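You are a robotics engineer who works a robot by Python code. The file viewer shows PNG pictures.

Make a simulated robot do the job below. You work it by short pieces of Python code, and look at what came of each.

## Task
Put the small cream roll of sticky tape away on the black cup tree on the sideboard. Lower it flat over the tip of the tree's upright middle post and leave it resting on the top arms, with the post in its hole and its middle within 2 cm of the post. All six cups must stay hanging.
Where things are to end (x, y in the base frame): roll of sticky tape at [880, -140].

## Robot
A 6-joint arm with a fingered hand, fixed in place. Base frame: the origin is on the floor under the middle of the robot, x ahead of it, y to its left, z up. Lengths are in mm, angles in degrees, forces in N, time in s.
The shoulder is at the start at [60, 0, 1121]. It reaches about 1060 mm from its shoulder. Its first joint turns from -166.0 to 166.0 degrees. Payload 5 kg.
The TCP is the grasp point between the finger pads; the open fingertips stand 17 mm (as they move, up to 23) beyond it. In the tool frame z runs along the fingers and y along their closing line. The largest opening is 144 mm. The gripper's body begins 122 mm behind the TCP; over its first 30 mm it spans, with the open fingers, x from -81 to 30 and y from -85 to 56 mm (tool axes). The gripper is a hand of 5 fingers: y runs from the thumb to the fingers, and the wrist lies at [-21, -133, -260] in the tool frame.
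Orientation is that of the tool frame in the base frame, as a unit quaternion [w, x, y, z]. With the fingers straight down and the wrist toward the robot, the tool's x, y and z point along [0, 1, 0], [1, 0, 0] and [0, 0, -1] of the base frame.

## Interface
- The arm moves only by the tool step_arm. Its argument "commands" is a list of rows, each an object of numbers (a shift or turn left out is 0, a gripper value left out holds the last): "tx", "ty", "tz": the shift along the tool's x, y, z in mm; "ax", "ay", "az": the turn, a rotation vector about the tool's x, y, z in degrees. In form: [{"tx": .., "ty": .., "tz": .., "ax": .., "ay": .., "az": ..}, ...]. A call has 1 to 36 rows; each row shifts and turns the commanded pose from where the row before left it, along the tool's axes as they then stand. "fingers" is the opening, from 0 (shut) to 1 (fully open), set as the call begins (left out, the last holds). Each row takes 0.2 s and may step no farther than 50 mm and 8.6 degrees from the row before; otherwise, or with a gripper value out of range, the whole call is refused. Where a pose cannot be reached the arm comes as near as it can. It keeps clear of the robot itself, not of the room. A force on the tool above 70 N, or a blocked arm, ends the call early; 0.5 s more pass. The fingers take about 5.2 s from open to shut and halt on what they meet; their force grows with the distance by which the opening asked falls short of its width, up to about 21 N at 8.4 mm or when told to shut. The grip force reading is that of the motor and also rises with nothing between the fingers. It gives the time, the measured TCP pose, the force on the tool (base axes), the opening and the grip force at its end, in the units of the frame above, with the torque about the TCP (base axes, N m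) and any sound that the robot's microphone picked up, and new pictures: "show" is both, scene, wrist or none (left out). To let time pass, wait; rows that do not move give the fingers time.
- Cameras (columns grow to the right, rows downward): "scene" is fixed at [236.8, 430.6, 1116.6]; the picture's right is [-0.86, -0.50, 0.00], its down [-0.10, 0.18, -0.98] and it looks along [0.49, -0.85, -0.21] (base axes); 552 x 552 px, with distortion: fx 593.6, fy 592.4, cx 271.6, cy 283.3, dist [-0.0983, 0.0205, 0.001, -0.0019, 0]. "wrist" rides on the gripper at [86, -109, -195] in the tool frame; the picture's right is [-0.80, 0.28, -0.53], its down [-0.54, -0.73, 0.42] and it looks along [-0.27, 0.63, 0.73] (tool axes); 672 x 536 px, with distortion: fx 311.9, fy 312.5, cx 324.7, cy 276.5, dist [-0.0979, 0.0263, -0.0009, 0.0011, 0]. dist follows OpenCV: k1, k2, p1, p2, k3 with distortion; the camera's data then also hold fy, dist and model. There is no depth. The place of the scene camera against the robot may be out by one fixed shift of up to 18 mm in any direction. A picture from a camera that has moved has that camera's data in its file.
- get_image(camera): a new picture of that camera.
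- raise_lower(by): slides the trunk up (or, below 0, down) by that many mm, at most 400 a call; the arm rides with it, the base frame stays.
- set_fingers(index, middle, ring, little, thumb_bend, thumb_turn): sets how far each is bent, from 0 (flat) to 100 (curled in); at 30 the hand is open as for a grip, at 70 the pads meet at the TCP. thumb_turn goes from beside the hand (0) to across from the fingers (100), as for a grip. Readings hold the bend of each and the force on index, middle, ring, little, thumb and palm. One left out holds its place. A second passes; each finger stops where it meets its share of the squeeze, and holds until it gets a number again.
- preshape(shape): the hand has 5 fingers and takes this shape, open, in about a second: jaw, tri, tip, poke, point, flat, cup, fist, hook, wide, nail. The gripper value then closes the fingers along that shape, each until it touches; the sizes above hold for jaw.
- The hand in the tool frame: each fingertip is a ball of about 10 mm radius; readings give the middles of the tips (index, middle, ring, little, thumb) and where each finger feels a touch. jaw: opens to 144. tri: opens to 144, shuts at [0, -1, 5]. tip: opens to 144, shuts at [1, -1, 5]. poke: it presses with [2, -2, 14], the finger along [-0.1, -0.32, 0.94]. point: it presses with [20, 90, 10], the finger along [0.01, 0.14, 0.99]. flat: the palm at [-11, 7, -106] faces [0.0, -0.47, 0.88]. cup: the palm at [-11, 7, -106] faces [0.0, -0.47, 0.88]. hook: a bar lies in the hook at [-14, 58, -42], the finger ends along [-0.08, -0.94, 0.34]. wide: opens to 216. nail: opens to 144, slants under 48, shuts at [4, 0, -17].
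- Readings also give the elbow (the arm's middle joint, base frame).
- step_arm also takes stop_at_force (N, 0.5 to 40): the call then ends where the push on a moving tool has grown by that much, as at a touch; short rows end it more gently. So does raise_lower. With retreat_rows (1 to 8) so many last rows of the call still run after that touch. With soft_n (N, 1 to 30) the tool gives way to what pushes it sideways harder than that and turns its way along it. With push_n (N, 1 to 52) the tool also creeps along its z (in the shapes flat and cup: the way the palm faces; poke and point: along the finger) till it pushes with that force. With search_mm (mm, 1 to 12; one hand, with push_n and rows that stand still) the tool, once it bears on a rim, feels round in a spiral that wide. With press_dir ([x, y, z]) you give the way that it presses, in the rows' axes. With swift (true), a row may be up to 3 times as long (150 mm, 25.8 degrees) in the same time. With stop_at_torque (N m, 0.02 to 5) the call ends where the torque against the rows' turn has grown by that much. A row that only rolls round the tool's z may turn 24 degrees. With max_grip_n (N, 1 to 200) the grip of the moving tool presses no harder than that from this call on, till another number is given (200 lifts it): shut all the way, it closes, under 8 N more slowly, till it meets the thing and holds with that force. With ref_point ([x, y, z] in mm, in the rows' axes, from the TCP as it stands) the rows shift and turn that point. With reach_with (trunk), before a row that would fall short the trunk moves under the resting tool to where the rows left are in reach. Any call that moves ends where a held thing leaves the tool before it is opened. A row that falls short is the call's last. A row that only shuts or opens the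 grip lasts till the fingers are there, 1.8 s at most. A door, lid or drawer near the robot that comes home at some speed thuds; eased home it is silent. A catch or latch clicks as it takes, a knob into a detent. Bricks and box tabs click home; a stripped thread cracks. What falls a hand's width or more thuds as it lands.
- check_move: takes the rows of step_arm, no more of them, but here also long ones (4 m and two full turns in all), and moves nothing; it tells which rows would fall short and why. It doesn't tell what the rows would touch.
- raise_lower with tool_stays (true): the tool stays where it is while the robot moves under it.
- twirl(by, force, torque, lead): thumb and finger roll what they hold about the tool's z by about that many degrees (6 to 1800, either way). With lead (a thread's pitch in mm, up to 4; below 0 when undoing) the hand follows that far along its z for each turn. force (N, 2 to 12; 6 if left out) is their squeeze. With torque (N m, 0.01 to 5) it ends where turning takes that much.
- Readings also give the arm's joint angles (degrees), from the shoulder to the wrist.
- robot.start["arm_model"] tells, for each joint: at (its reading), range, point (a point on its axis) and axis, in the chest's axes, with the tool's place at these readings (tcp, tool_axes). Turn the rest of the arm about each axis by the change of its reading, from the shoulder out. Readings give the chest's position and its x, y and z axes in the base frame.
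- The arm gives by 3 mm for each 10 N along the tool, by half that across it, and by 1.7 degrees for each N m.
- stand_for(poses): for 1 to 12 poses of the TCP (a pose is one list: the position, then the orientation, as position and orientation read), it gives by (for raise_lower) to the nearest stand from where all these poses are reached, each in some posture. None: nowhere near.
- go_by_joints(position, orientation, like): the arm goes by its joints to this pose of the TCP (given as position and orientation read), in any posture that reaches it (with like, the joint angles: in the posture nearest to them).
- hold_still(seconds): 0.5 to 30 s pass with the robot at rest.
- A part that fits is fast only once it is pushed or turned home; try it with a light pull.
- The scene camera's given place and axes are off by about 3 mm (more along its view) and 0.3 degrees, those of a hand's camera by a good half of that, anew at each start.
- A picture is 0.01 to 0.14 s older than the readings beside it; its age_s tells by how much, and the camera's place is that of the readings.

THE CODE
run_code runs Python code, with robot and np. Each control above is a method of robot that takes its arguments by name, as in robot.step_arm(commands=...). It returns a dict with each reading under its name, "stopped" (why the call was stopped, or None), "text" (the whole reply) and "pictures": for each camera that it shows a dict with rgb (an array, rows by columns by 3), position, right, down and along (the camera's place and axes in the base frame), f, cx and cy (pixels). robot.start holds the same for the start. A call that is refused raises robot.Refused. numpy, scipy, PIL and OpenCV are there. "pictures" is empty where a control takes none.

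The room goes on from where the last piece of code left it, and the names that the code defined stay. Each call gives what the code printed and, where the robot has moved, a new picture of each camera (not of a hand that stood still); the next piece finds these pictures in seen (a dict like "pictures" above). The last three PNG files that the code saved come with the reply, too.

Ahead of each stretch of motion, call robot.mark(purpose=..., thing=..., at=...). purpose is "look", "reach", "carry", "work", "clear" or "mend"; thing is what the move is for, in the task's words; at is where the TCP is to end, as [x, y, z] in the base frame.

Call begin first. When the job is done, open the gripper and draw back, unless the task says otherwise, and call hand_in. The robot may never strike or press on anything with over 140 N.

Request:
begin()

```text
The code runs in /workdir/runs/start0.
time_s: 0.0
position: [401.0, -359.1, 1117.6]
orientation: [0.0, 0.707, 0.707, 0.0]
wrist_force: [0.2, 0.0, -0.3]
ft_torque: [-0.01, 0.0, 0.03]
opening: 143.6
finger_force: 0.0
shape: jaw
bend: [30.0, 30.0, 30.0, 30.0, 30.0, 97.0]
finger forces: [0.1, 0.1, 0.0, 0.0, 0.0, 0.0]
fingertips: [[8.7, 81.6, 5.0], [-16.1, 81.4, 6.1], [-38.6, 82.9, 0.3], [-61.0, 79.9, -26.0], [0.2, -82.8, 3.5]]
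joint angles: [61.3, -1.2, 0.0, 110.1, 20.0, 67.8, -97.1]
elbow: [75.2, -30.3, 1475.3]
trunk travel left (down, up): [-530.0, 60.0]
chest position: [1.0, -0.5, 1120.9]
chest axes: [[1.0, -0.0002, -0.0002], [0.0002, 1.0, 0.0005], [0.0002, -0.0005, 1.0]]
at 0 s; pictures: scene, wrist
```

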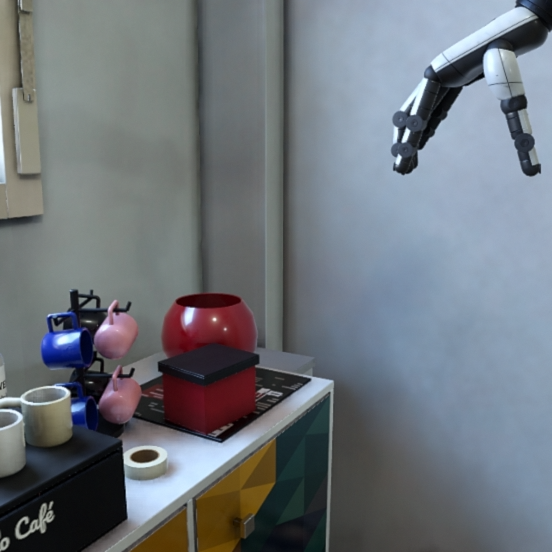

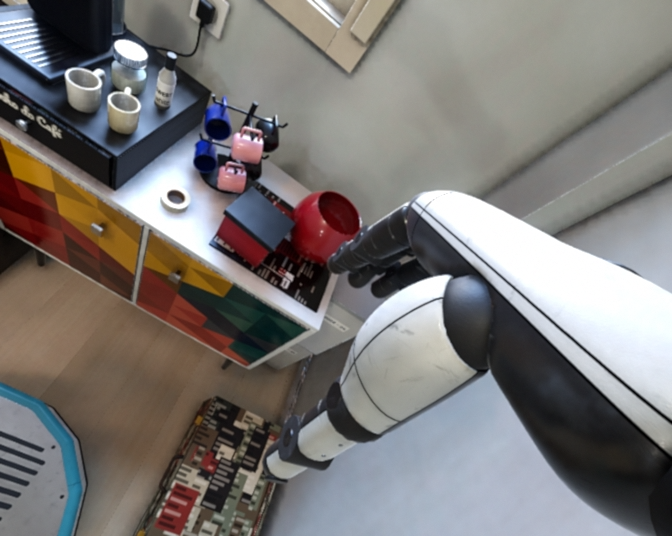

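```python
import cv2, json
from PIL import Image
s=robot.start
for k,v in s.items():
    if k not in('pictures','text'): print(k,v)
for c,p in s['pictures'].items():
    print(c,{k:v for k,v in p.items() if k!='rgb'})
P0=s['pictures']
def crop(p,box,sc,name):
    im=Image.fromarray(p['rgb'].astype(np.uint8)).crop(box)
    im=im.resize((im.width*sc,im.height*sc),Image.BICUBIC); im.save(name)
crop(P0['scene'],(20,270,220,500),5,'a.png')
crop(P0['wrist'],(140,80,320,240),6,'b.png')
```

```text
stopped None
time_s 0.0
position [401.0, -359.1, 1117.6]
orientation [0.0, 0.707, 0.707, 0.0]
wrist_force [0.2, 0.0, -0.3]
ft_torque [-0.01, 0.0, 0.03]
opening 143.6
finger_force 0.0
shape jaw
bend [30.0, 30.0, 30.0, 30.0, 30.0, 97.0]
finger forces [0.1, 0.1, 0.0, 0.0, 0.0, 0.0]
fingertips [[8.7, 81.6, 5.0], [-16.1, 81.4, 6.1], [-38.6, 82.9, 0.3], [-61.0, 79.9, -26.0], [0.2, -82.8, 3.5]]
joint angles [61.3, -1.2, 0.0, 110.1, 20.0, 67.8, -97.1]
elbow [75.2, -30.3, 1475.3]
trunk travel left (down, up) [-530.0, 60.0]
chest position [1.0, -0.5, 1120.9]
chest axes [[1.0, -0.0002, -0.0002], [0.0002, 1.0, 0.0005], [0.0002, -0.0005, 1.0]]
arm_model {'at': [61.3, -1.17, 0.0, 110.13, 19.98, 67.81, -97.13], 'range': [[-164.0, 164.0], [-84.0, 118.0], [0.0, 0.0], [2.0, 147.0], [-164.0, 164.0], [-164.0, 164.0], [-172.0, 172.0]], 'point': [[59.8, 0.5, -171.4], [59.7, 0.6, 0.3], [58.7, 2.5, 106.4], [75.0, -27.2, 354.7], [140.7, -147.3, 349.2], [267.4, -378.8, 258.6], [309.5, -378.9, 202.7]], 'axis': [[0.0002, -0.0005, -1.0], [0.8771, 0.4802, 0.0], [0.0, 0.0, 0.0], [0.8771, 0.4802, 0.0], [0.4542, -0.8297, -0.3244], [0.9871, -0.1084, 0.1175], [0.6017, -0.0011, -0.7988]], 'slides': [False, False, False, False, False, False, False], 'tcp': [400.7, -357.8, -1.6], 'tool_axes': [[0.0009, 1.0, -0.0007], [1.0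, -0.0009, -0.0002], [-0.0002, -0.0007, -1.0]]}
scene {'position': array([ 236.8,  430.6, 1116.6]), 'right': array([-0.8643, -0.5029,  0.    ]), 'down': array([-0.1046,  0.1798, -0.9781]), 'along': array([ 0.4919, -0.8454, -0.208 ]), 'f': 593.6, 'cx': 271.6, 'cy': 283.3, 'fy': 592.4, 'dist': array([-0.0983,  0.0205,  0.001 , -0.0019,  0.    ]), 'model': 'radial', 'age_s': 0.084}
wrist {'position': array([ 293.2, -272.6, 1312.9]), 'right': array([ 0.2837, -0.7965,  0.534 ]), 'down': array([-0.7258, -0.5423, -0.4233]), 'along': array([ 0.6267, -0.2675, -0.7319]), 'f': 311.9, 'cx': 324.7, 'cy': 276.5, 'fy': 312.5, 'dist': array([-0.0979,  0.0263, -0.0009,  0.0011,  0.    ]), 'model': 'radial', 'age_s': 0.053}
at 0 s; pictures: a.png, b.png
```

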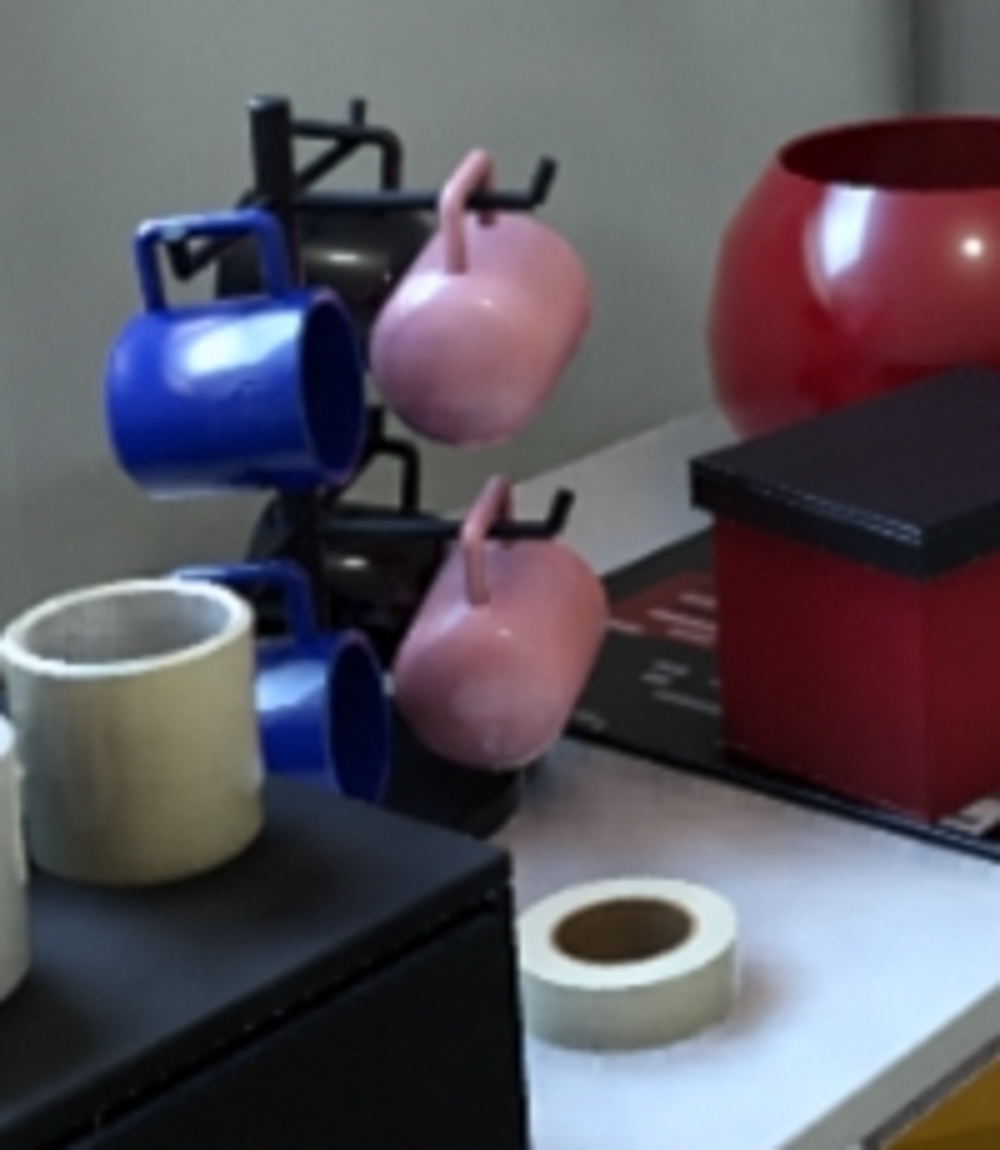

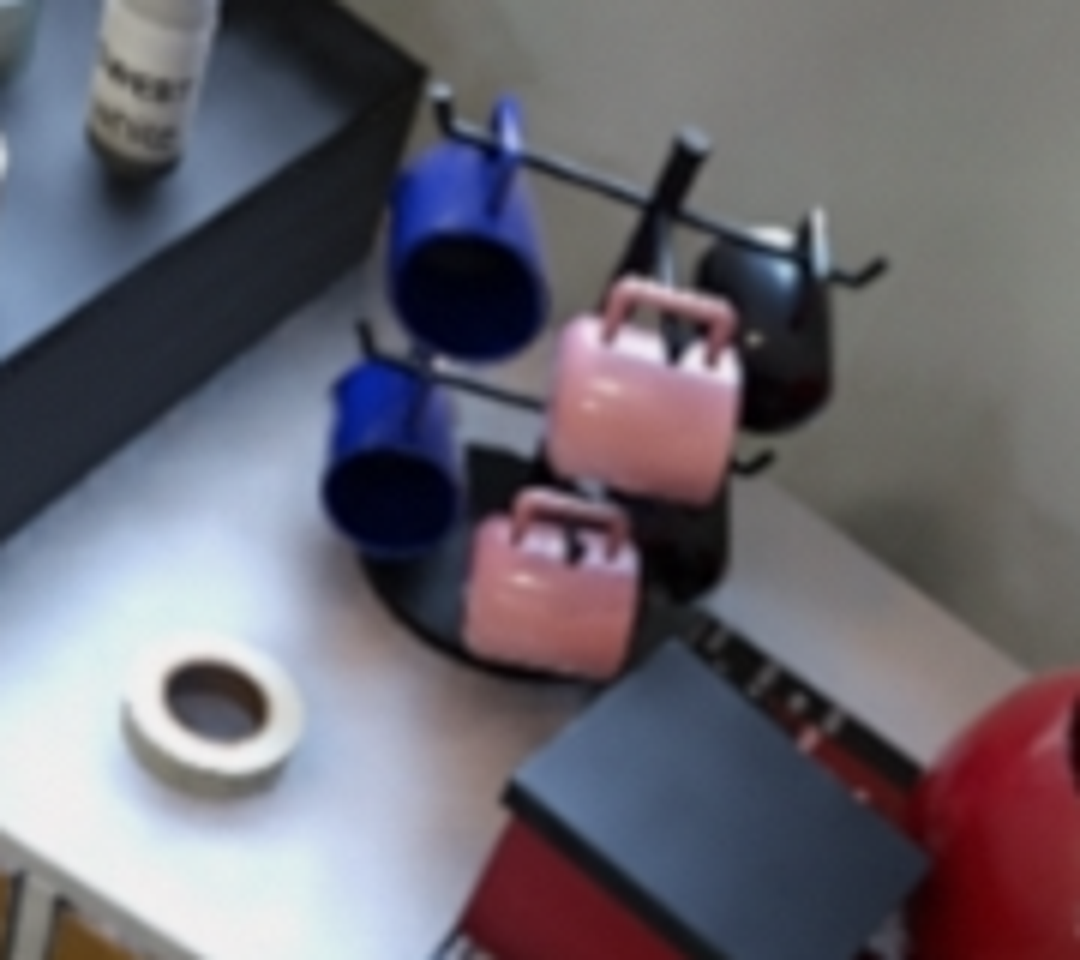

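```python
from scipy.spatial.transform import Rotation as Rot
np.set_printoptions(precision=1,suppress=True)
def K(p): return np.array([[p['f'],0,p['cx']],[0,p['fy'],p['cy']],[0,0,1.]])
def Rc(p): return np.array([p['right'],p['down'],p['along']])
def ray(p,uv):
    n=cv2.undistortPointsIter(np.array([[uv]],float),K(p),np.array(p['dist']),None,None,(3,100,1e-9))[0,0]
    d=Rc(p).T@np.array([n[0],n[1],1]); return np.array(p['position'],float),d/np.linalg.norm(d)
def proj(p,X):
    X=np.atleast_2d(np.array(X,float)); c=(X-p['position'])@Rc(p).T
    return cv2.projectPoints(c,np.zeros(3),np.zeros(3),K(p),np.array(p['dist']))[0][:,0]
def tri(obs):
    A=np.zeros((3,3));b=np.zeros(3);rs=[ray(p,uv) for p,uv in obs]
    for o,d in rs:
        M=np.eye(3)-np.outer(d,d);A+=M;b+=M@o
    X=np.linalg.solve(A,b)
    return X,[round(float(np.linalg.norm(np.cross(X-o,d))),1) for o,d in rs]
def onz(p,uv,z):
    o,d=ray(p,uv);return o+d*(z-o[2])/d[2]
S=lambda x,y:(20+x/5-.5,270+y/5-.5)
W=lambda x,y:(140+x/6-.5,80+y/6-.5)
ps,pw=P0['scene'],P0['wrist']
for n,a,b in [('post tip',S(270,101),W(692,143)),('tape',S(624,930),W(215,702)),('hub',S(278,203),W(660,210)),('black arm tip',S(358,101),W(882,262)),('blue arm tip',S(176,236),W(440,93)),('pink tip',S(548,160),W(678,335)),('lid corner',S(692,462),W(678,640)),('lid corner2',S(922,535),W(508,782)),('drawer corner',S(508,855),(111,160))]:
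    print(n,*tri([(ps,a),(pw,b)]))
crop(P0['wrist'],(0,0,400,380),3,'b.png')
crop(P0['scene'],(0,270,350,552),3,'a.png')
```

```text
post tip [ 891.8 -133.1  935. ] [1.6, 1.6]
tape [737.1 -96.9 734.2] [0.1, 0.1]
hub [ 891.8 -133.   905.4] [2.1, 2.1]
black arm tip [ 932.8 -202.8  917.6] [2.5, 2.5]
blue arm tip [851.3 -63.5 917.6] [2.2, 2.2]
pink tip [ 822.  -171.   918.8] [2.1, 2.1]
lid corner [ 816.4 -219.9  814. ] [1.7, 1.7]
lid corner2 [ 716.9 -204.8  813.4] [0.2, 0.2]
drawer corner [668.7   4.8 814.5] [4.9, 4.9]
at 0 s; pictures: b.png, a.png
```

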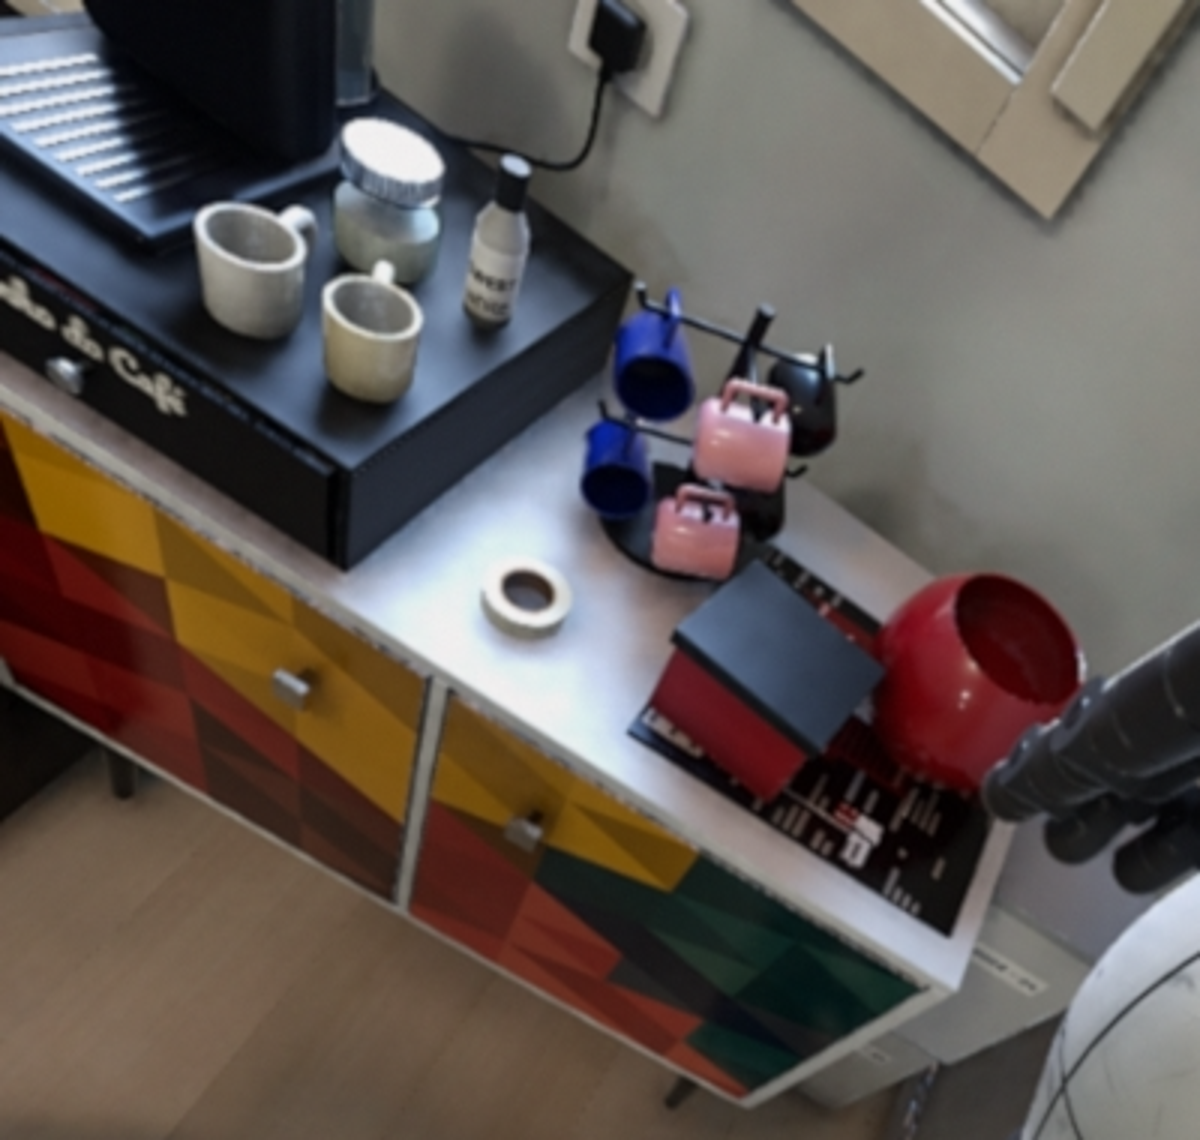

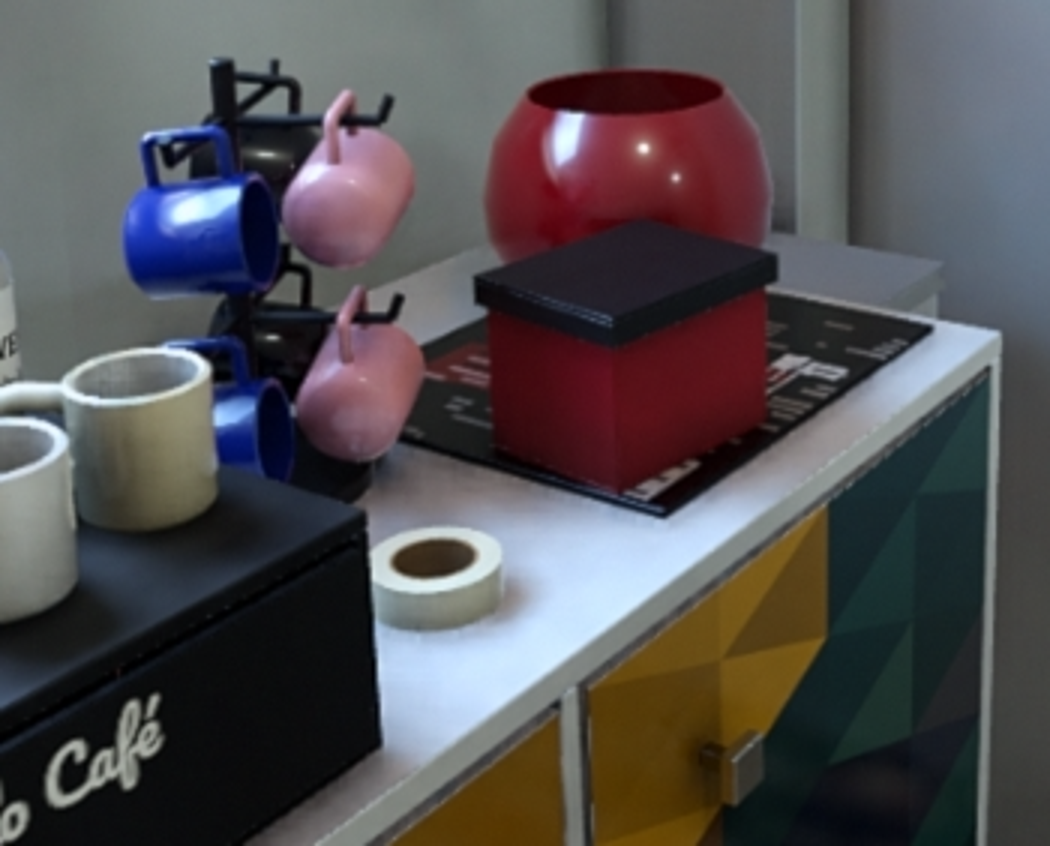

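```python
def RT(r):
    q=r['orientation'];return Rot.from_quat([q[1],q[2],q[3],q[0]]).as_matrix(),np.array(r['position'],float)
def tips(r):
    R,t=RT(r);return np.array(r['fingertips'])@R.T+t
from PIL import ImageDraw
def over(p,box,sc,name,pts=None,lines=None,balls=None):
    im=Image.fromarray(p['rgb'].astype(np.uint8)).crop(box)
    im=im.resize((im.width*sc,im.height*sc),Image.BICUBIC); d=ImageDraw.Draw(im)
    T=lambda X:(proj(p,X)+.5-np.array(box[:2]))*sc
    if pts is not None:
        for u in T(pts): d.ellipse([u[0]-3,u[1]-3,u[0]+3,u[1]+3],fill=(0,255,0))
    for L in lines or []:
        d.line([tuple(u) for u in T(L)],fill=(255,0,0),width=1)
    if balls is not None:
        for X,u in zip(balls,T(balls)):
            r=10*p['f']/np.dot(X-p['position'],p['along'])*sc
            d.ellipse([u[0]-r,u[1]-r,u[0]+r,u[1]+r],outline=(0,255,0))
    im.save(name)
print(tips(s),proj(ps,tips(s)))
over(ps,(380,70,552,200),6,'a.png',balls=tips(s))
over(pw,(230,200,470,510),3,'b.png',balls=tips(s))
S3=lambda x,y:(x/3-.5,270+y/3-.5);W3=lambda x,y:(x/3-.5,y/3-.5)
pairs=[('drawer top corner',S3(366,513),W3(343,470)),('drawer bottom',S3(382,746),W3(345,570)),('mat corner',S3(665,517),W3(627,733)),('mat corner2',S3(935,327),W3(950,937)),('board corner',S3(1001,332),W3(958,990)),('cup top',S3(136,373),W3(372,307)),('bowl top',S3(625,91),W3(1017,638)),('knob',S3(742,768),W3(524,832))]
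for n,a,b in pairs: print(n,*tri([(ps,a),(pw,b)]))
for a,b in [(S(514,930),S(738,930)),(S(553,930),S(696,930))]:
    print(np.linalg.norm(onz(ps,a,734)-onz(ps,b,734)))
print(np.linalg.norm(onz(ps,S(251,101),935)-onz(ps,S(290,101),935)))
```

```text
[[ 482.6 -350.4 1112.6]
 [ 482.4 -375.2 1111.5]
 [ 483.9 -397.7 1117.3]
 [ 480.9 -420.1 1143.6]
 [ 318.2 -358.9 1114.1]] [[406.9 161.8]
 [412.5 162.6]
 [416.4 158.3]
 [423.7 139.8]
 [538.1 162.8]]
drawer top corner [673.    4.  816.1] [0.7, 0.7]
drawer bottom [676.7   2.1 718. ] [0.6, 0.6]
mat corner [ 694.1 -211.1  715.3] [0.1, 0.1]
mat corner2 [ 696.1 -503.7  715.1] [0.8, 0.8]
board corner [ 661.7 -528.   709.9] [0.2, 0.2]
cup top [744.1  43.5 869.8] [0.3, 0.3]
bowl top [ 859.8 -410.   865.8] [1.2, 1.2]
knob [ 634.4 -184.3  612.9] [0.1, 0.1]
59.12604839177418
37.74525165669894
11.235713434297693
at 0 s; pictures: a.png, b.png
```

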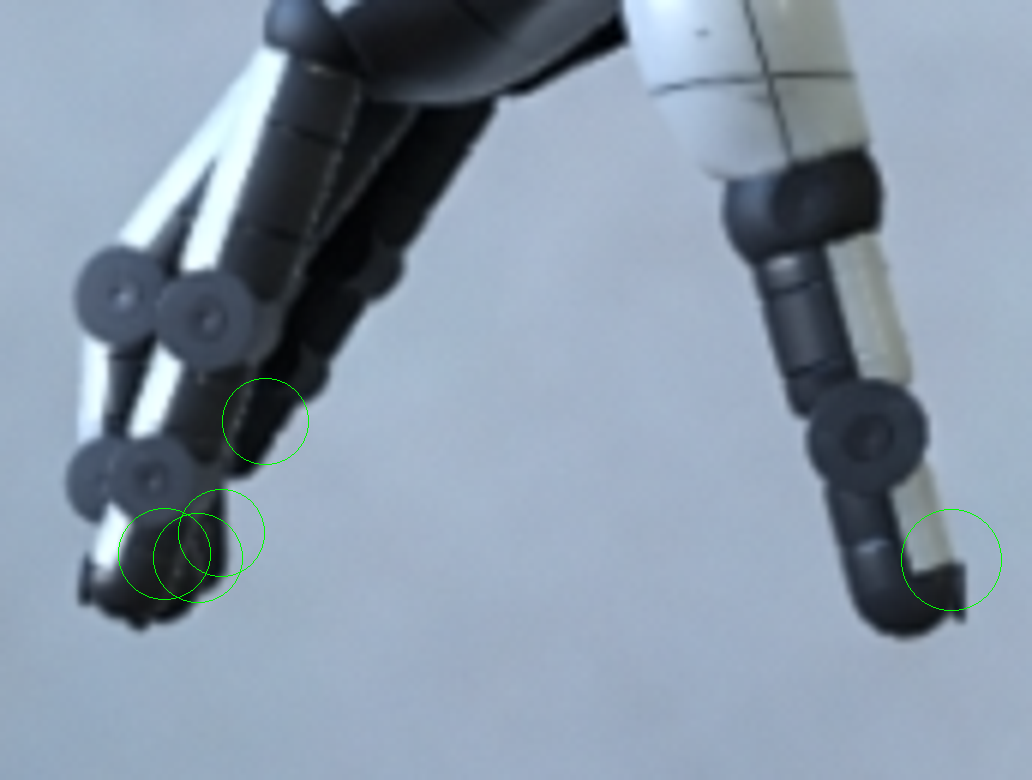

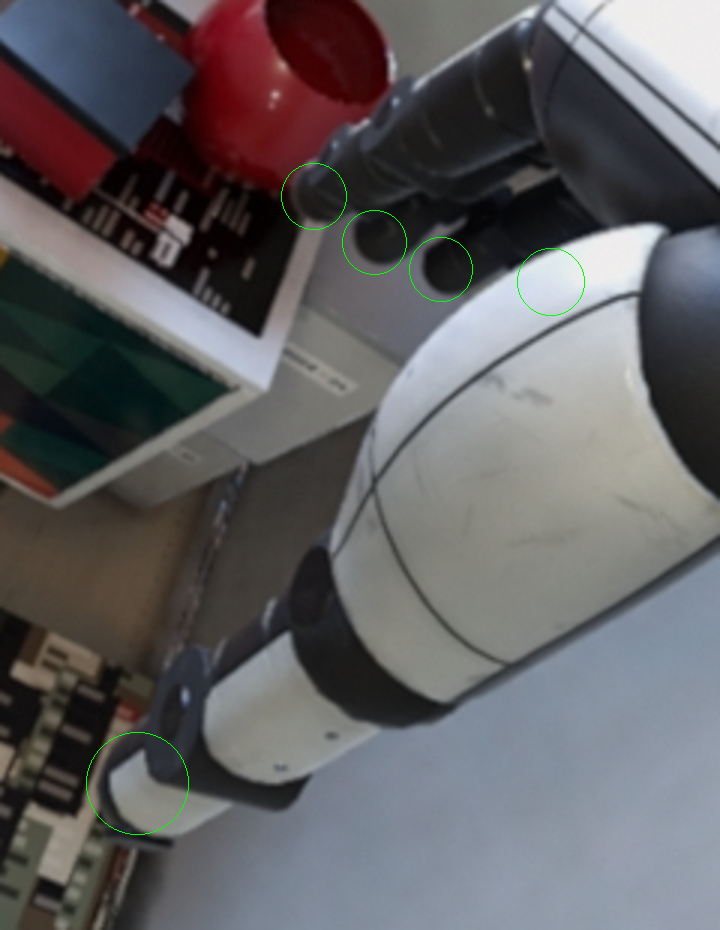

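```python
from scipy.optimize import least_squares
pairs+= [('post tip',S(270,101),W(692,143)),('tape',S(624,930),W(215,702)),('hub',S(278,203),W(660,210)),('black arm tip',S(358,101),W(882,262)),('blue arm tip',S(176,236),W(440,93)),('pink tip',S(548,160),W(678,335)),('lid corner',S(692,462),W(678,640)),('lid corner2',S(922,535),W(508,782)),('blue mouth',S(332,385),W(475,295)),('blue mouth low',S(358,720),W(392,497))]
def sh(p,d): q=dict(p);q['position']=p['position']+d;return q
def res(d):
    q=sh(ps,d);r=[]
    r+=list(proj(q,tips(s)[4])[0]-np.array([380+903/6-.5,70+587/6-.5]))
    r+=list((proj(q,tips(s)[0])[0]-np.array([380+135/6-.5,70+577/6-.5]))/1.5)
    for n,a,b in pairs:
        o1,d1=ray(q,a);o2,d2=ray(pw,b);c=np.cross(d1,d2);r.append(np.dot(o1-o2,c)/np.linalg.norm(c)/8)
    r+=list(d/8);return r
d0=least_squares(res,np.zeros(3)).x;print(d0)
ps1=sh(ps,d0)
for n,a,b in pairs: print(n,*tri([(ps1,a),(pw,b)]))
R0=np.array([[0,1,0],[1,0,0],[0,0,-1.]]).T
def Ry(yaw,lean=0,pitch=0): return Rot.from_euler('z',yaw,degrees=True).as_matrix()@R0@Rot.from_euler('y',lean,degrees=True).as_matrix()@Rot.from_euler('x',pitch,degrees=True).as_matrix()
def quat(R): q=Rot.from_matrix(R).as_quat();return [float(q[3]),float(q[0]),float(q[1]),float(q[2])]
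def row(Ra,ta,Rb,tb):
    d=Ra.T@(np.array(tb)-ta);a=Rot.from_matrix(Ra.T@Rb).as_rotvec(degrees=True)
    return dict(tx=float(d[0]),ty=float(d[1]),tz=float(d[2]),ax=float(a[0]),ay=float(a[1]),az=float(a[2]))
def chain(poses): return [row(*poses[i],*poses[i+1]) for i in range(len(poses)-1)]
A=np.array
for y1,y2 in [(-15,-15),(-15,70),(0,60),(80,75)]:
    r=robot.check_move(commands=chain([RT(s),(Ry(y1),A([680,-100,900])),(Ry(y1),A([730,-100,735])),(Ry(y1),A([710,-100,980])),(Ry(y2),A([880,-140,980])),(Ry(y2),A([880,-140,925]))]))
    print(y1,y2,r['text'])
```

```text
[-8.9  6.2  6. ]
drawer top corner [671.7   3.1 817.3] [0.3, 0.3]
drawer bottom [675.6   1.6 718.1] [1.6, 1.6]
mat corner [ 691.2 -211.7  717.6] [1.1, 1.1]
mat corner2 [ 690.9 -501.8  719.9] [2.5, 2.5]
board corner [ 656.5 -525.9  714.9] [2.2, 2.2]
cup top [743.5  42.9 871.2] [0.3, 0.3]
bowl top [ 854.4 -408.7  870.3] [1.0, 1.0]
knob [ 631.8 -184.9  613.9] [1.8, 1.8]
post tip [ 889.5 -133.5  938. ] [0.3, 0.3]
tape [735.3 -97.6 735.5] [0.5, 0.5]
hub [ 889.6 -133.3  908.2] [1.0, 1.0]
black arm tip [ 929.8 -202.9  920.8] [1.3, 1.3]
blue arm tip [849.7 -64.  920.1] [1.1, 1.1]
pink tip [ 818.9 -171.4  922. ] [1.3, 1.3]
lid corner [ 813.3 -220.2  817. ] [1.7, 1.7]
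lid corner2 [ 713.6 -205.4  816.5] [0.3, 0.3]
blue mouth [ 837.  -101.6  871. ] [1.6, 1.6]
blue mouth low [ 834.6 -100.1  772.1] [0.9, 0.9]
-15 -15 every row is in reach
fingertips at the last pose, as now bent (base frame): [[961.0, -152.0, 921.0], [955.0, -177.0, 920.0], [950.0, -199.0, 926.0], [942.0, -219.0, 952.0], [800.0, -118.0, 923.0]]
-15 70 would fall short: row 4, 5 (row 4: the arm is stretched; short by 38.0 mm and 18.0 degrees; no clear posture reaches the last pose from here; it does with the tool turned by [-10.0, -28.0, 0.0] degrees about the base axes; with reach_with the robot looks for a place from which the rows are in reach)
fingertips at the last pose, as now bent (base frame): [[899.0, -61.0, 921.0], [923.0, -68.0, 920.0], [945.0, -75.0, 926.0], [965.0, -86.0, 952.0], [852.0, -218.0, 923.0]]
0 60 would fall short: row 4, 5 (row 4: the arm is stretched; short by 33.0 mm and 12.0 degrees; no clear posture reaches the last pose from here; it does with the tool turned by [-15.0, -26.0, 0.0] degrees about the base axes; with reach_with the robot looks for a place from which the rows are in reach)
fingertips at the last pose, as now bent (base frame): [[913.0, -65.0, 921.0], [935.0, -77.0, 920.0], [955.0, -87.0, 926.0], [973.0, -101.0, 952.0], [839.0, -212.0, 923.0]]
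80 75 would fall short: row 4, 5 (row 4: the arm is stretched; short by 99.0 mm and 2.0 degrees; no clear posture reaches the last pose from here; with reach_with the robot looks for a place from which the rows are in reach)
fingertips at the last pose, as now bent (base frame): [[892.0, -59.0, 921.0], [917.0, -65.0, 920.0], [939.0, -70.0, 926.0], [960.0, -78.0, 952.0], [859.0, -220.0, 923.0]]
at 0 s; pictures: scene, wrist
```

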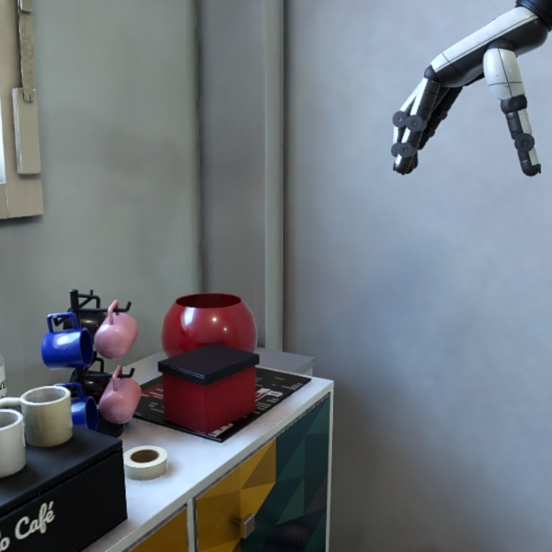

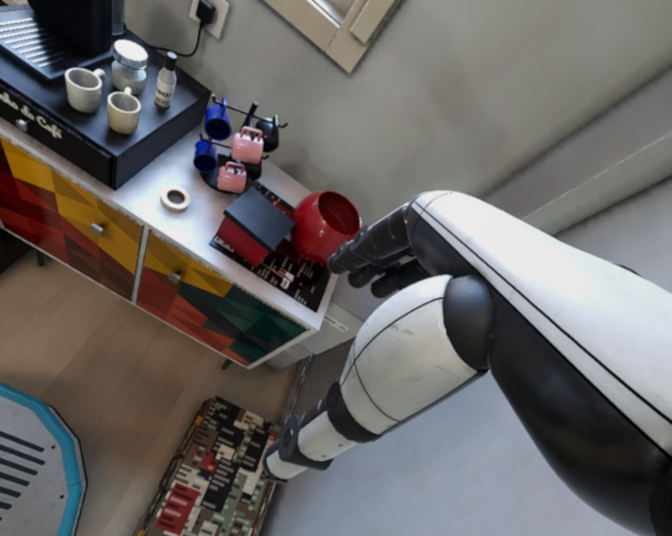

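```python
from scipy.spatial.transform import Slerp
from scipy.interpolate import CubicSpline, PchipInterpolator
def show(r):
    print({k:v for k,v in r.items() if k not in('pictures','text','chest axes','arm_model')})
def line(Ra,ta,Rb,tb,n,ease=True):
    u=np.linspace(0,1,n+1)
    if ease: u=0.5*u+0.5*(3*u**2-2*u**3)
    sl=Slerp([0,1],Rot.from_matrix([Ra,Rb]))
    return [(sl(min(1,x)).as_matrix(),A(ta,float)+(A(tb,float)-A(ta,float))*x) for x in u]
robot.mark(purpose='reach',thing='roll of sticky tape',at=[732,-99,735])
r=robot.preshape(shape='tri');show(r)
cmd=(Ry(-15),A([690,-105,900.]))
r=robot.step_arm(commands=chain(line(*RT(r),*cmd,14)),fingers=0.57,show='both');show(r)
r1=r;P1=r['pictures']
```

```text
{'stopped': None, 'time_s': 0.9, 'position': [400.9, -359.3, 1117.8], 'orientation': [0.0, 0.707, 0.707, 0.0], 'wrist_force': [-0.1, 0.9, -0.2], 'ft_torque': [-0.01, 0.02, 0.02], 'opening': 142.4, 'finger_force': 0.1, 'shape': 'tri', 'bend': [31.0, 30.0, 94.0, 92.0, 31.0, 97.0], 'finger forces': [0.0, 0.0, 0.0, 0.0, 0.1, 0.1], 'fingertips': [[12.2, 81.1, 5.4], [-12.7, 82.3, 6.4], [-35.8, -9.6, -75.4], [-52.2, -13.5, -79.8], [0.2, -82.8, 3.5]], 'joint angles': [61.3, -1.2, 0.0, 110.1, 20.0, 67.8, -97.1], 'elbow': [75.2, -30.3, 1475.3], 'trunk travel left (down, up)': [-530.0, 60.0], 'chest position': [0.9, -0.5, 1120.9]}
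{'stopped': None, 'time_s': 5.0, 'position': [688.0, -104.4, 901.1], 'orientation': [0.001, 0.793, 0.609, 0.0], 'wrist_force': [-1.0, 0.4, 0.8], 'ft_torque': [-0.01, 0.04, 0.01], 'opening': 82.8, 'finger_force': 0.1, 'shape': 'tri', 'bend': [47.0, 47.0, 95.0, 96.0, 47.0, 100.0], 'finger forces': [0.1, 0.1, 0.0, 0.1, 0.1, 0.0], 'fingertips': [[12.1, 51.9, 5.9], [-13.9, 51.0, 5.7], [-35.1, -9.7, -79.2], [-52.1, -11.3, -88.5], [-0.5, -52.2, 5.0]], 'joint angles': [10.4, 24.8, 0.0, 110.4, -23.0, 9.5, 21.7], 'elbow': [241.5, -33.3, 1426.8], "joints allow a turn about the tool's z of": [0.0, 0.0], 'trunk travel left (down, up)': [-530.0, 60.0], 'chest position': [1.1, -0.2, 1121.9]}
at 5 s; pictures: scene, wrist
```

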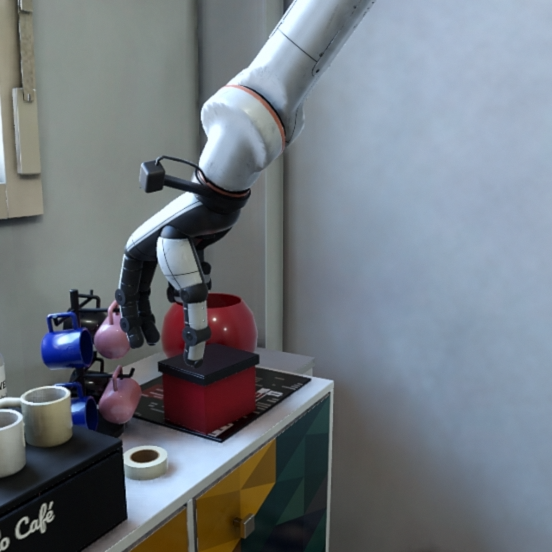

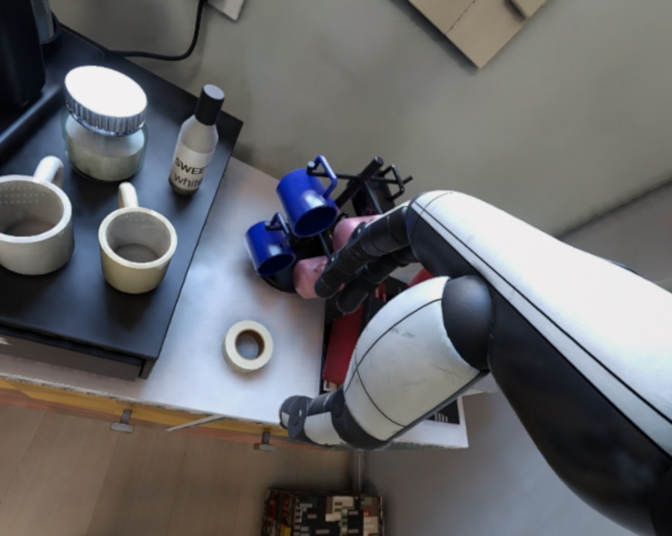

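```python
pw1=P1['wrist'];print({k:v for k,v in pw1.items() if k!='rgb'});print({k:v for k,v in seen['wrist'].items() if k!='rgb'})
crop(pw1,(235,140,425,310),6,'a.png')
crop(pw1,(208,306,288,386),12,'b.png')
over(sh(P1['scene'],d0),(100,270,230,390),8,'c.png',balls=tips(r1))
```

```text
{'position': array([ 606.4,    7.3, 1094.7]), 'right': array([ 0.1, -0.8,  0.5]), 'down': array([-0.8, -0.3, -0.4]), 'along': array([ 0.5, -0.4, -0.7]), 'f': 311.9, 'cx': 324.7, 'cy': 276.5, 'fy': 312.5, 'dist': array([-0.1,  0. , -0. ,  0. ,  0. ]), 'model': 'radial', 'age_s': 0.045}
{'position': array([ 606.4,    7.3, 1094.7]), 'right': array([ 0.1, -0.8,  0.5]), 'down': array([-0.8, -0.3, -0.4]), 'along': array([ 0.5, -0.4, -0.7]), 'f': 311.9, 'cx': 324.7, 'cy': 276.5, 'fy': 312.5, 'dist': array([-0.1,  0. , -0. ,  0. ,  0. ]), 'model': 'radial', 'age_s': 0.045}
at 5 s; pictures: a.png, b.png, c.png
```

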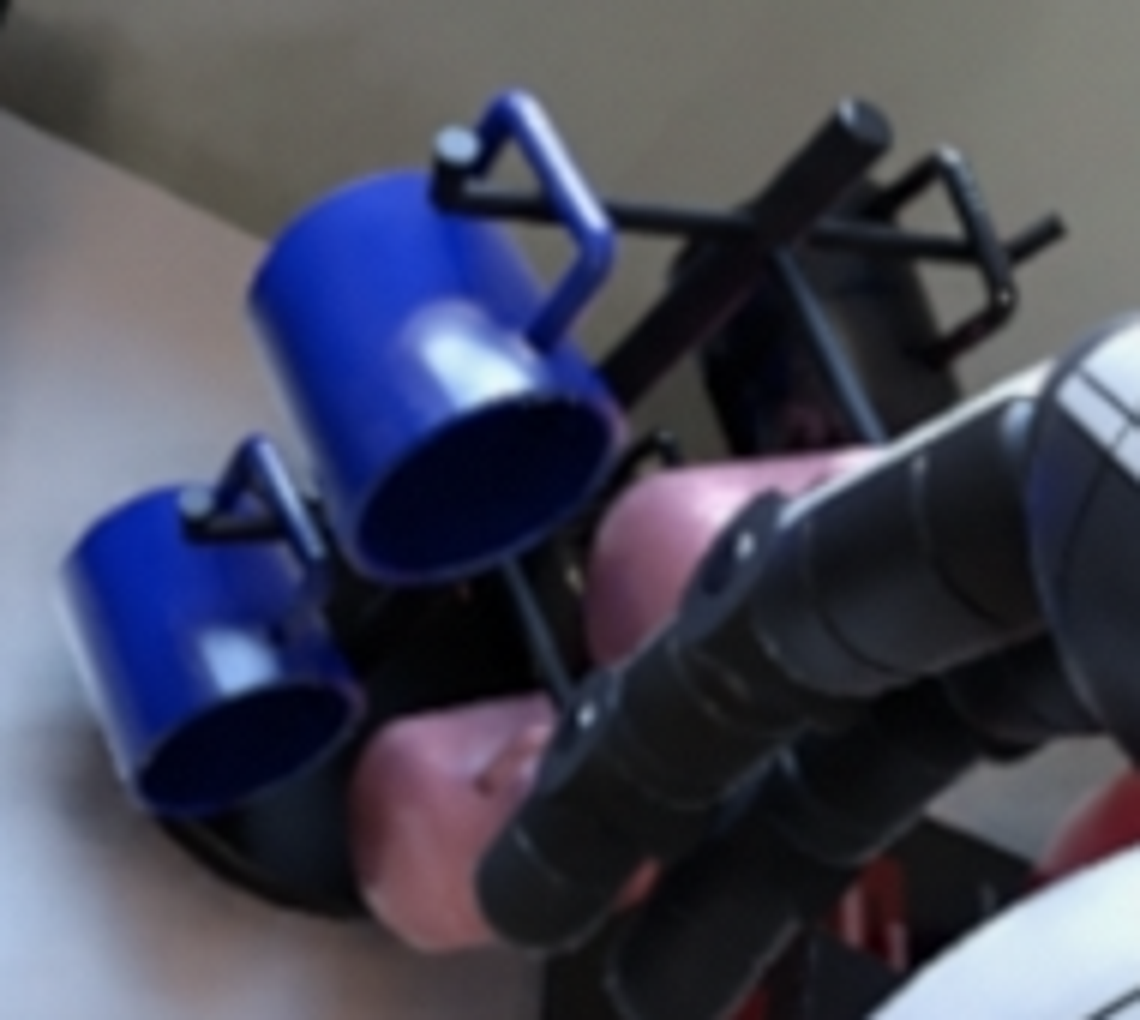

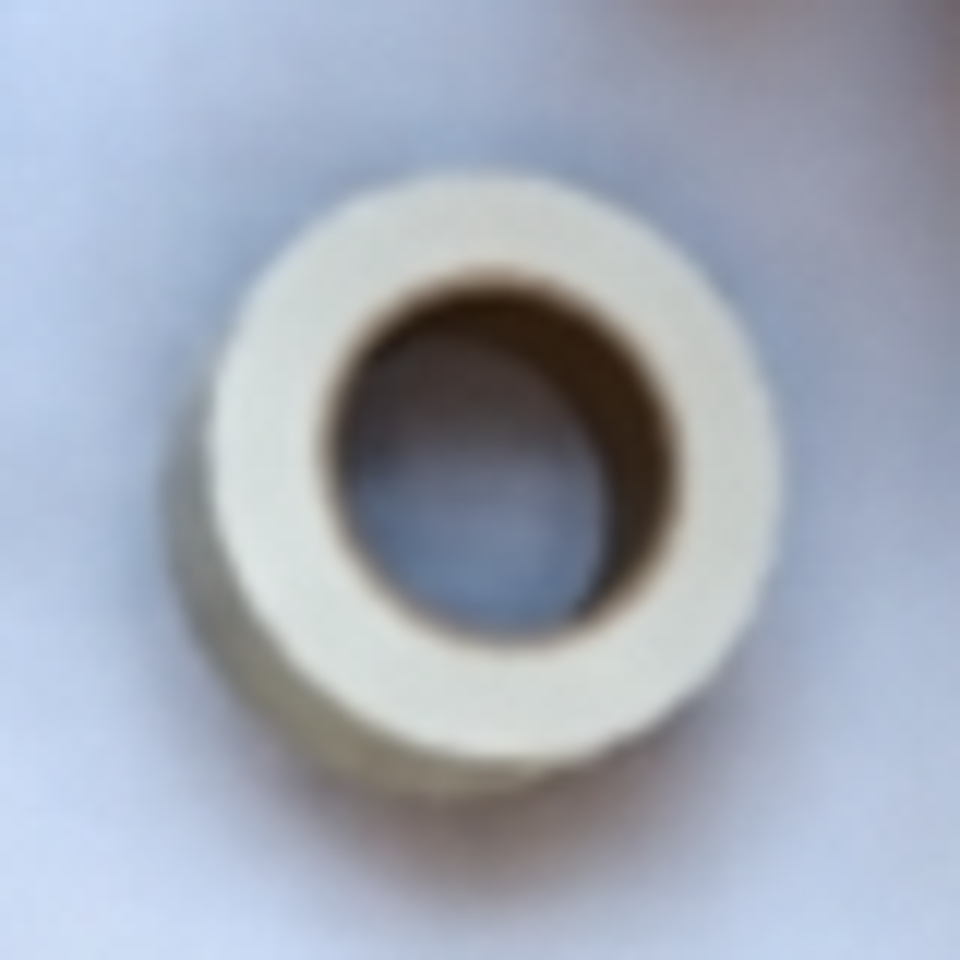

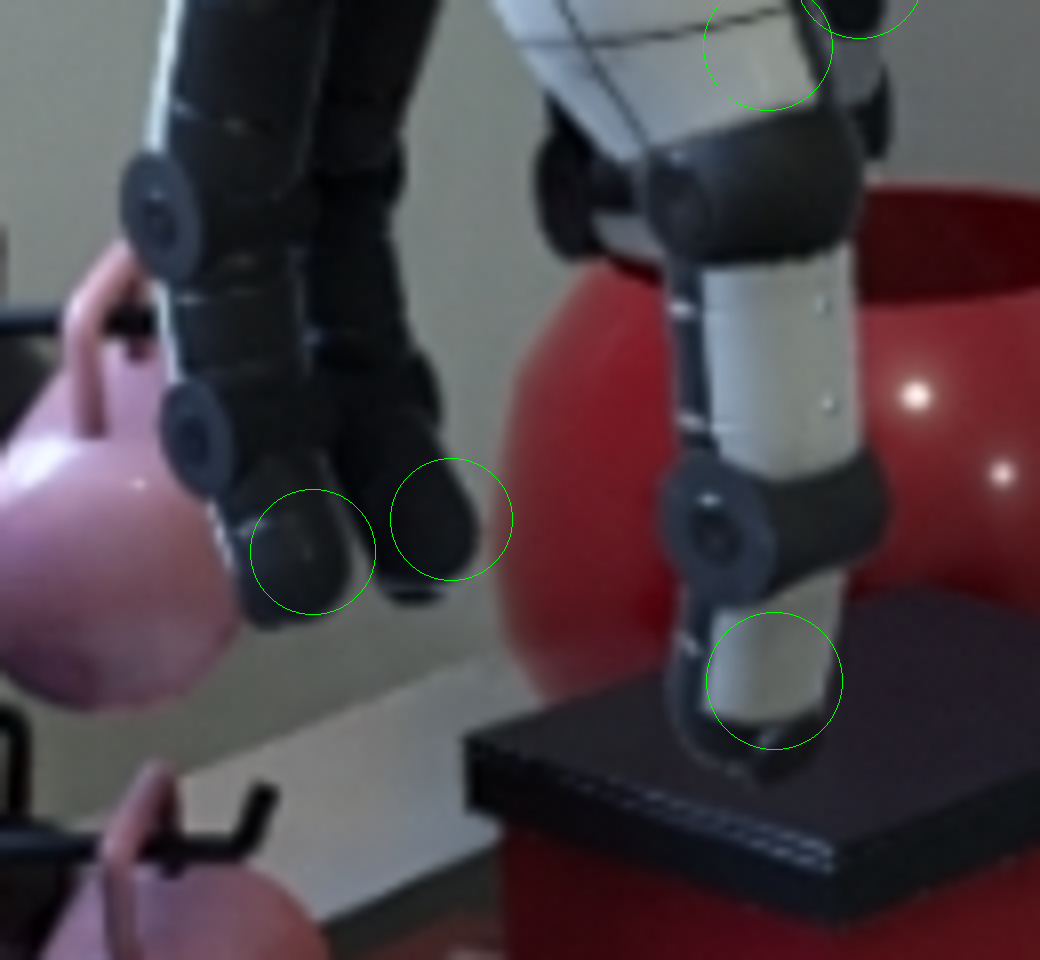

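```python
Wa=lambda x,y:(235+x/6-.5,140+y/6-.5);Wb=lambda x,y:(208+x/12-.5,306+y/12-.5);Sc=lambda x,y:(100+x/8-.5,270+y/8-.5)
cams={'s':ps,'w0':pw,'w1':pw1}
obs={n:{'s':a,'w0':b} for n,a,b in pairs}
obs['post tip']['w1']=Wa(864,124);obs['hub']['w1']=Wa(768,228);obs['blue arm tip']['w1']=Wa(456,147);obs['black arm tip']['w1']=Wa(1060,224)
obs['tape']['w1']=Wb(502,462);obs['blue mouth']['w1']=Wa(487,487);obs['blue mouth low']['w1']=Wa(247,747)
obs['cup top']['w1']=(137.5,236);obs['drawer top corner']['w1']=(157,359);obs['drawer bottom']['w1']=(146,378);obs['board corner']['w1']=(467.5,446)
obs['blue handle near']={'s':S(268,220),'w1':Wa(598,232)}
obs['blue handle far']={'s':S(145,232),'w1':Wa(513,103)}
obs['black handle near']={'s':S(390,138),'w1':Wa(1003,295)}
obs['blue bend']={'s':S(186,270),'w1':Wa(447,198),'w0':W(447,128)}
obs['pink bend']={'s':S(535,200),'w0':W(675,355)}
obs['pink handle L']={'s':S(452,195),'w0':W(622,288)}
obs['pink handle R']={'s':S(480,160),'w0':W(722,308)}
known=[('s',tips(s)[4],(380+903/6-.5,70+587/6-.5)),('s',tips(s)[0],(380+135/6-.5,70+577/6-.5)),('s',tips(r1)[0],Sc(293,562)),('s',tips(r1)[1],Sc(422,532)),('s',tips(r1)[4],Sc(738,700))]
def corr(p,x):
    q=dict(p);R=Rc(p)
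    U,_,V=np.linalg.svd(R);R=U@V
    if p['f']>500: q['position']=p['position']+x[:3];Rn=Rot.from_rotvec(x[3:6],degrees=True).as_matrix()@R
    else: q['position']=p['position']+R.T@x[6:9];Rn=Rot.from_rotvec(x[9:12],degrees=True).as_matrix()@R
    q['right'],q['down'],q['along']=Rn;return q
def bundle():
    names=list(obs);X0=np.concatenate([tri([(cams[c],uv) for c,uv in obs[n].items()])[0] for n in names])
    def f(x):
        C={c:corr(p,x) for c,p in cams.items()};r=[]
        for i,n in enumerate(names):
            for c,uv in obs[n].items(): r+=list((proj(C[c],x[12+3*i:15+3*i])[0]-uv)/0.6)
        for c,X,uv in known: r+=list((proj(C[c],X)[0]-uv)/1.2)
        r+=list(x[:3]/9)+list(x[3:6]/.25)+list(x[6:9]/1.5)+list(x[9:12]/.17);return r
    o=least_squares(f,np.concatenate([np.zeros(12),X0]),loss='soft_l1');x=o.x
    pts={n:x[12+3*i:15+3*i] for i,n in enumerate(names)}
    print(np.round(x[:12],2).tolist())
    for n in names: print(n,pts[n],{c:np.round(proj(corr(cams[c],x),pts[n])[0]-uv,1).tolist() for c,uv in obs[n].items()})
    for c,X,uv in known: print(c,proj(corr(cams[c],x),X)[0]-uv)
    return x[:12],pts
xc,pts=bundle()
def circ(c,r,R=np.eye(3)):
    a=np.linspace(0,2*np.pi,60);return A(c)+np.c_[r*np.cos(a),r*np.sin(a),0*a]@R.T
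c=pts['tape'];L=[circ(c,29),circ(c,18.5),circ(c-[0,0,19],29),circ(c-[0,0,19],17.5)]
over(corr(pw1,xc),(208,306,288,386),10,'a.png',lines=L)
over(corr(ps,xc),(110,430,180,490),12,'b.png',lines=L)
```

```text
[-9.12, -2.42, 3.71, -0.18, 0.1, 0.02, -1.65, 0.58, 0.81, 0.22, 0.06, -0.1]
drawer top corner [669.3  -2.4 819.5] {'s': [0.3, -0.1], 'w0': [2.4, 0.1], 'w1': [-0.5, -0.1]}
drawer bottom [670.1  -2.  722.1] {'s': [-0.3, -0.2], 'w0': [0.1, 0.8], 'w1': [-0.2, 0.1]}
mat corner [ 685.5 -212.   722.6] {'s': [0.1, 0.1], 'w0': [0.0, -0.1]}
mat corner2 [ 684.8 -498.4  725.2] {'s': [-0.1, -0.1], 'w0': [-0.1, 0.2]}
board corner [ 650.1 -521.4  720.9] {'s': [0.2, -0.1], 'w0': [-0.2, 0.0], 'w1': [0.0, -0.2]}
cup top [737.6  39.7 873.8] {'s': [0.2, 0.3], 'w0': [-0.2, -0.6], 'w1': [0.1, -0.1]}
bowl top [ 847.4 -407.   873.1] {'s': [0.2, 0.2], 'w0': [0.1, -0.5]}
knob [ 626.2 -185.4  620.6] {'s': [-0.1, -0.1], 'w0': [-0.1, 0.3]}
post tip [ 882.7 -134.9  939.3] {'s': [0.0, 0.6], 'w0': [-0.0, -0.5], 'w1': [0.2, 0.0]}
tape [729.  -99.3 740.3] {'s': [0.3, 0.1], 'w0': [-0.0, -0.2], 'w1': [0.0, -0.1]}
hub [ 883.3 -135.6  910.3] {'s': [-0.1, -0.3], 'w0': [0.5, -0.2], 'w1': [-0.4, 0.3]}
black arm tip [ 922.3 -203.9  922.3] {'s': [0.1, 0.1], 'w0': [-0.0, 0.0], 'w1': [0.1, -0.1]}
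blue arm tip [843.3 -66.6 921.7] {'s': [-0.1, -0.2], 'w0': [0.1, 0.1], 'w1': [-0.1, 0.1]}
pink tip [ 812.5 -172.6  923.7] {'s': [-0.1, -0.1], 'w0': [-0.1, 0.2]}
lid corner [ 806.5 -220.8  820.1] {'s': [-0.1, -0.1], 'w0': [-0.1, 0.2]}
lid corner2 [ 708.1 -205.7  820.1] {'s': [0.3, 0.2], 'w0': [0.2, -0.6]}
blue mouth [ 829.4 -103.2  873.1] {'s': [-0.1, 0.0], 'w0': [-0.5, 0.5], 'w1': [0.2, -0.2]}
blue mouth low [ 827.  -102.   775.9] {'s': [0.3, 0.1], 'w0': [-0.1, -0.0], 'w1': [0.0, -0.3]}
blue handle near [843.1 -94.  920.2] {'s': [-1.9, -0.4], 'w1': [0.1, 0.8]}
blue handle far [869.7 -78.1 916.1] {'s': [0.2, 0.1], 'w1': [-0.0, -0.2]}
black handle near [ 895.5 -190.2  916.9] {'s': [-0.5, -0.2], 'w1': [0.1, 0.4]}
blue bend [845.8 -71.2 910.7] {'s': [0.1, 0.0], 'w1': [0.0, -0.1], 'w0': [-0.0, 0.0]}
pink bend [ 819.2 -173.4  911.1] {'s': [-0.2, -0.2], 'w0': [-0.1, 0.4]}
pink handle L [ 825.3 -147.8  916.9] {'s': [0.1, 0.1], 'w0': [0.1, -0.2]}
pink handle R [ 842.8 -175.8  919.6] {'s': [-0.2, -0.3], 'w0': [-0.2, 0.6]}
s [1.  0.3]
s [-1.3  0.7]
s [-1.3  0.6]
s [0.1 0.1]
s [ 0.8 -0.4]
at 5 s; pictures: a.png, b.png
```

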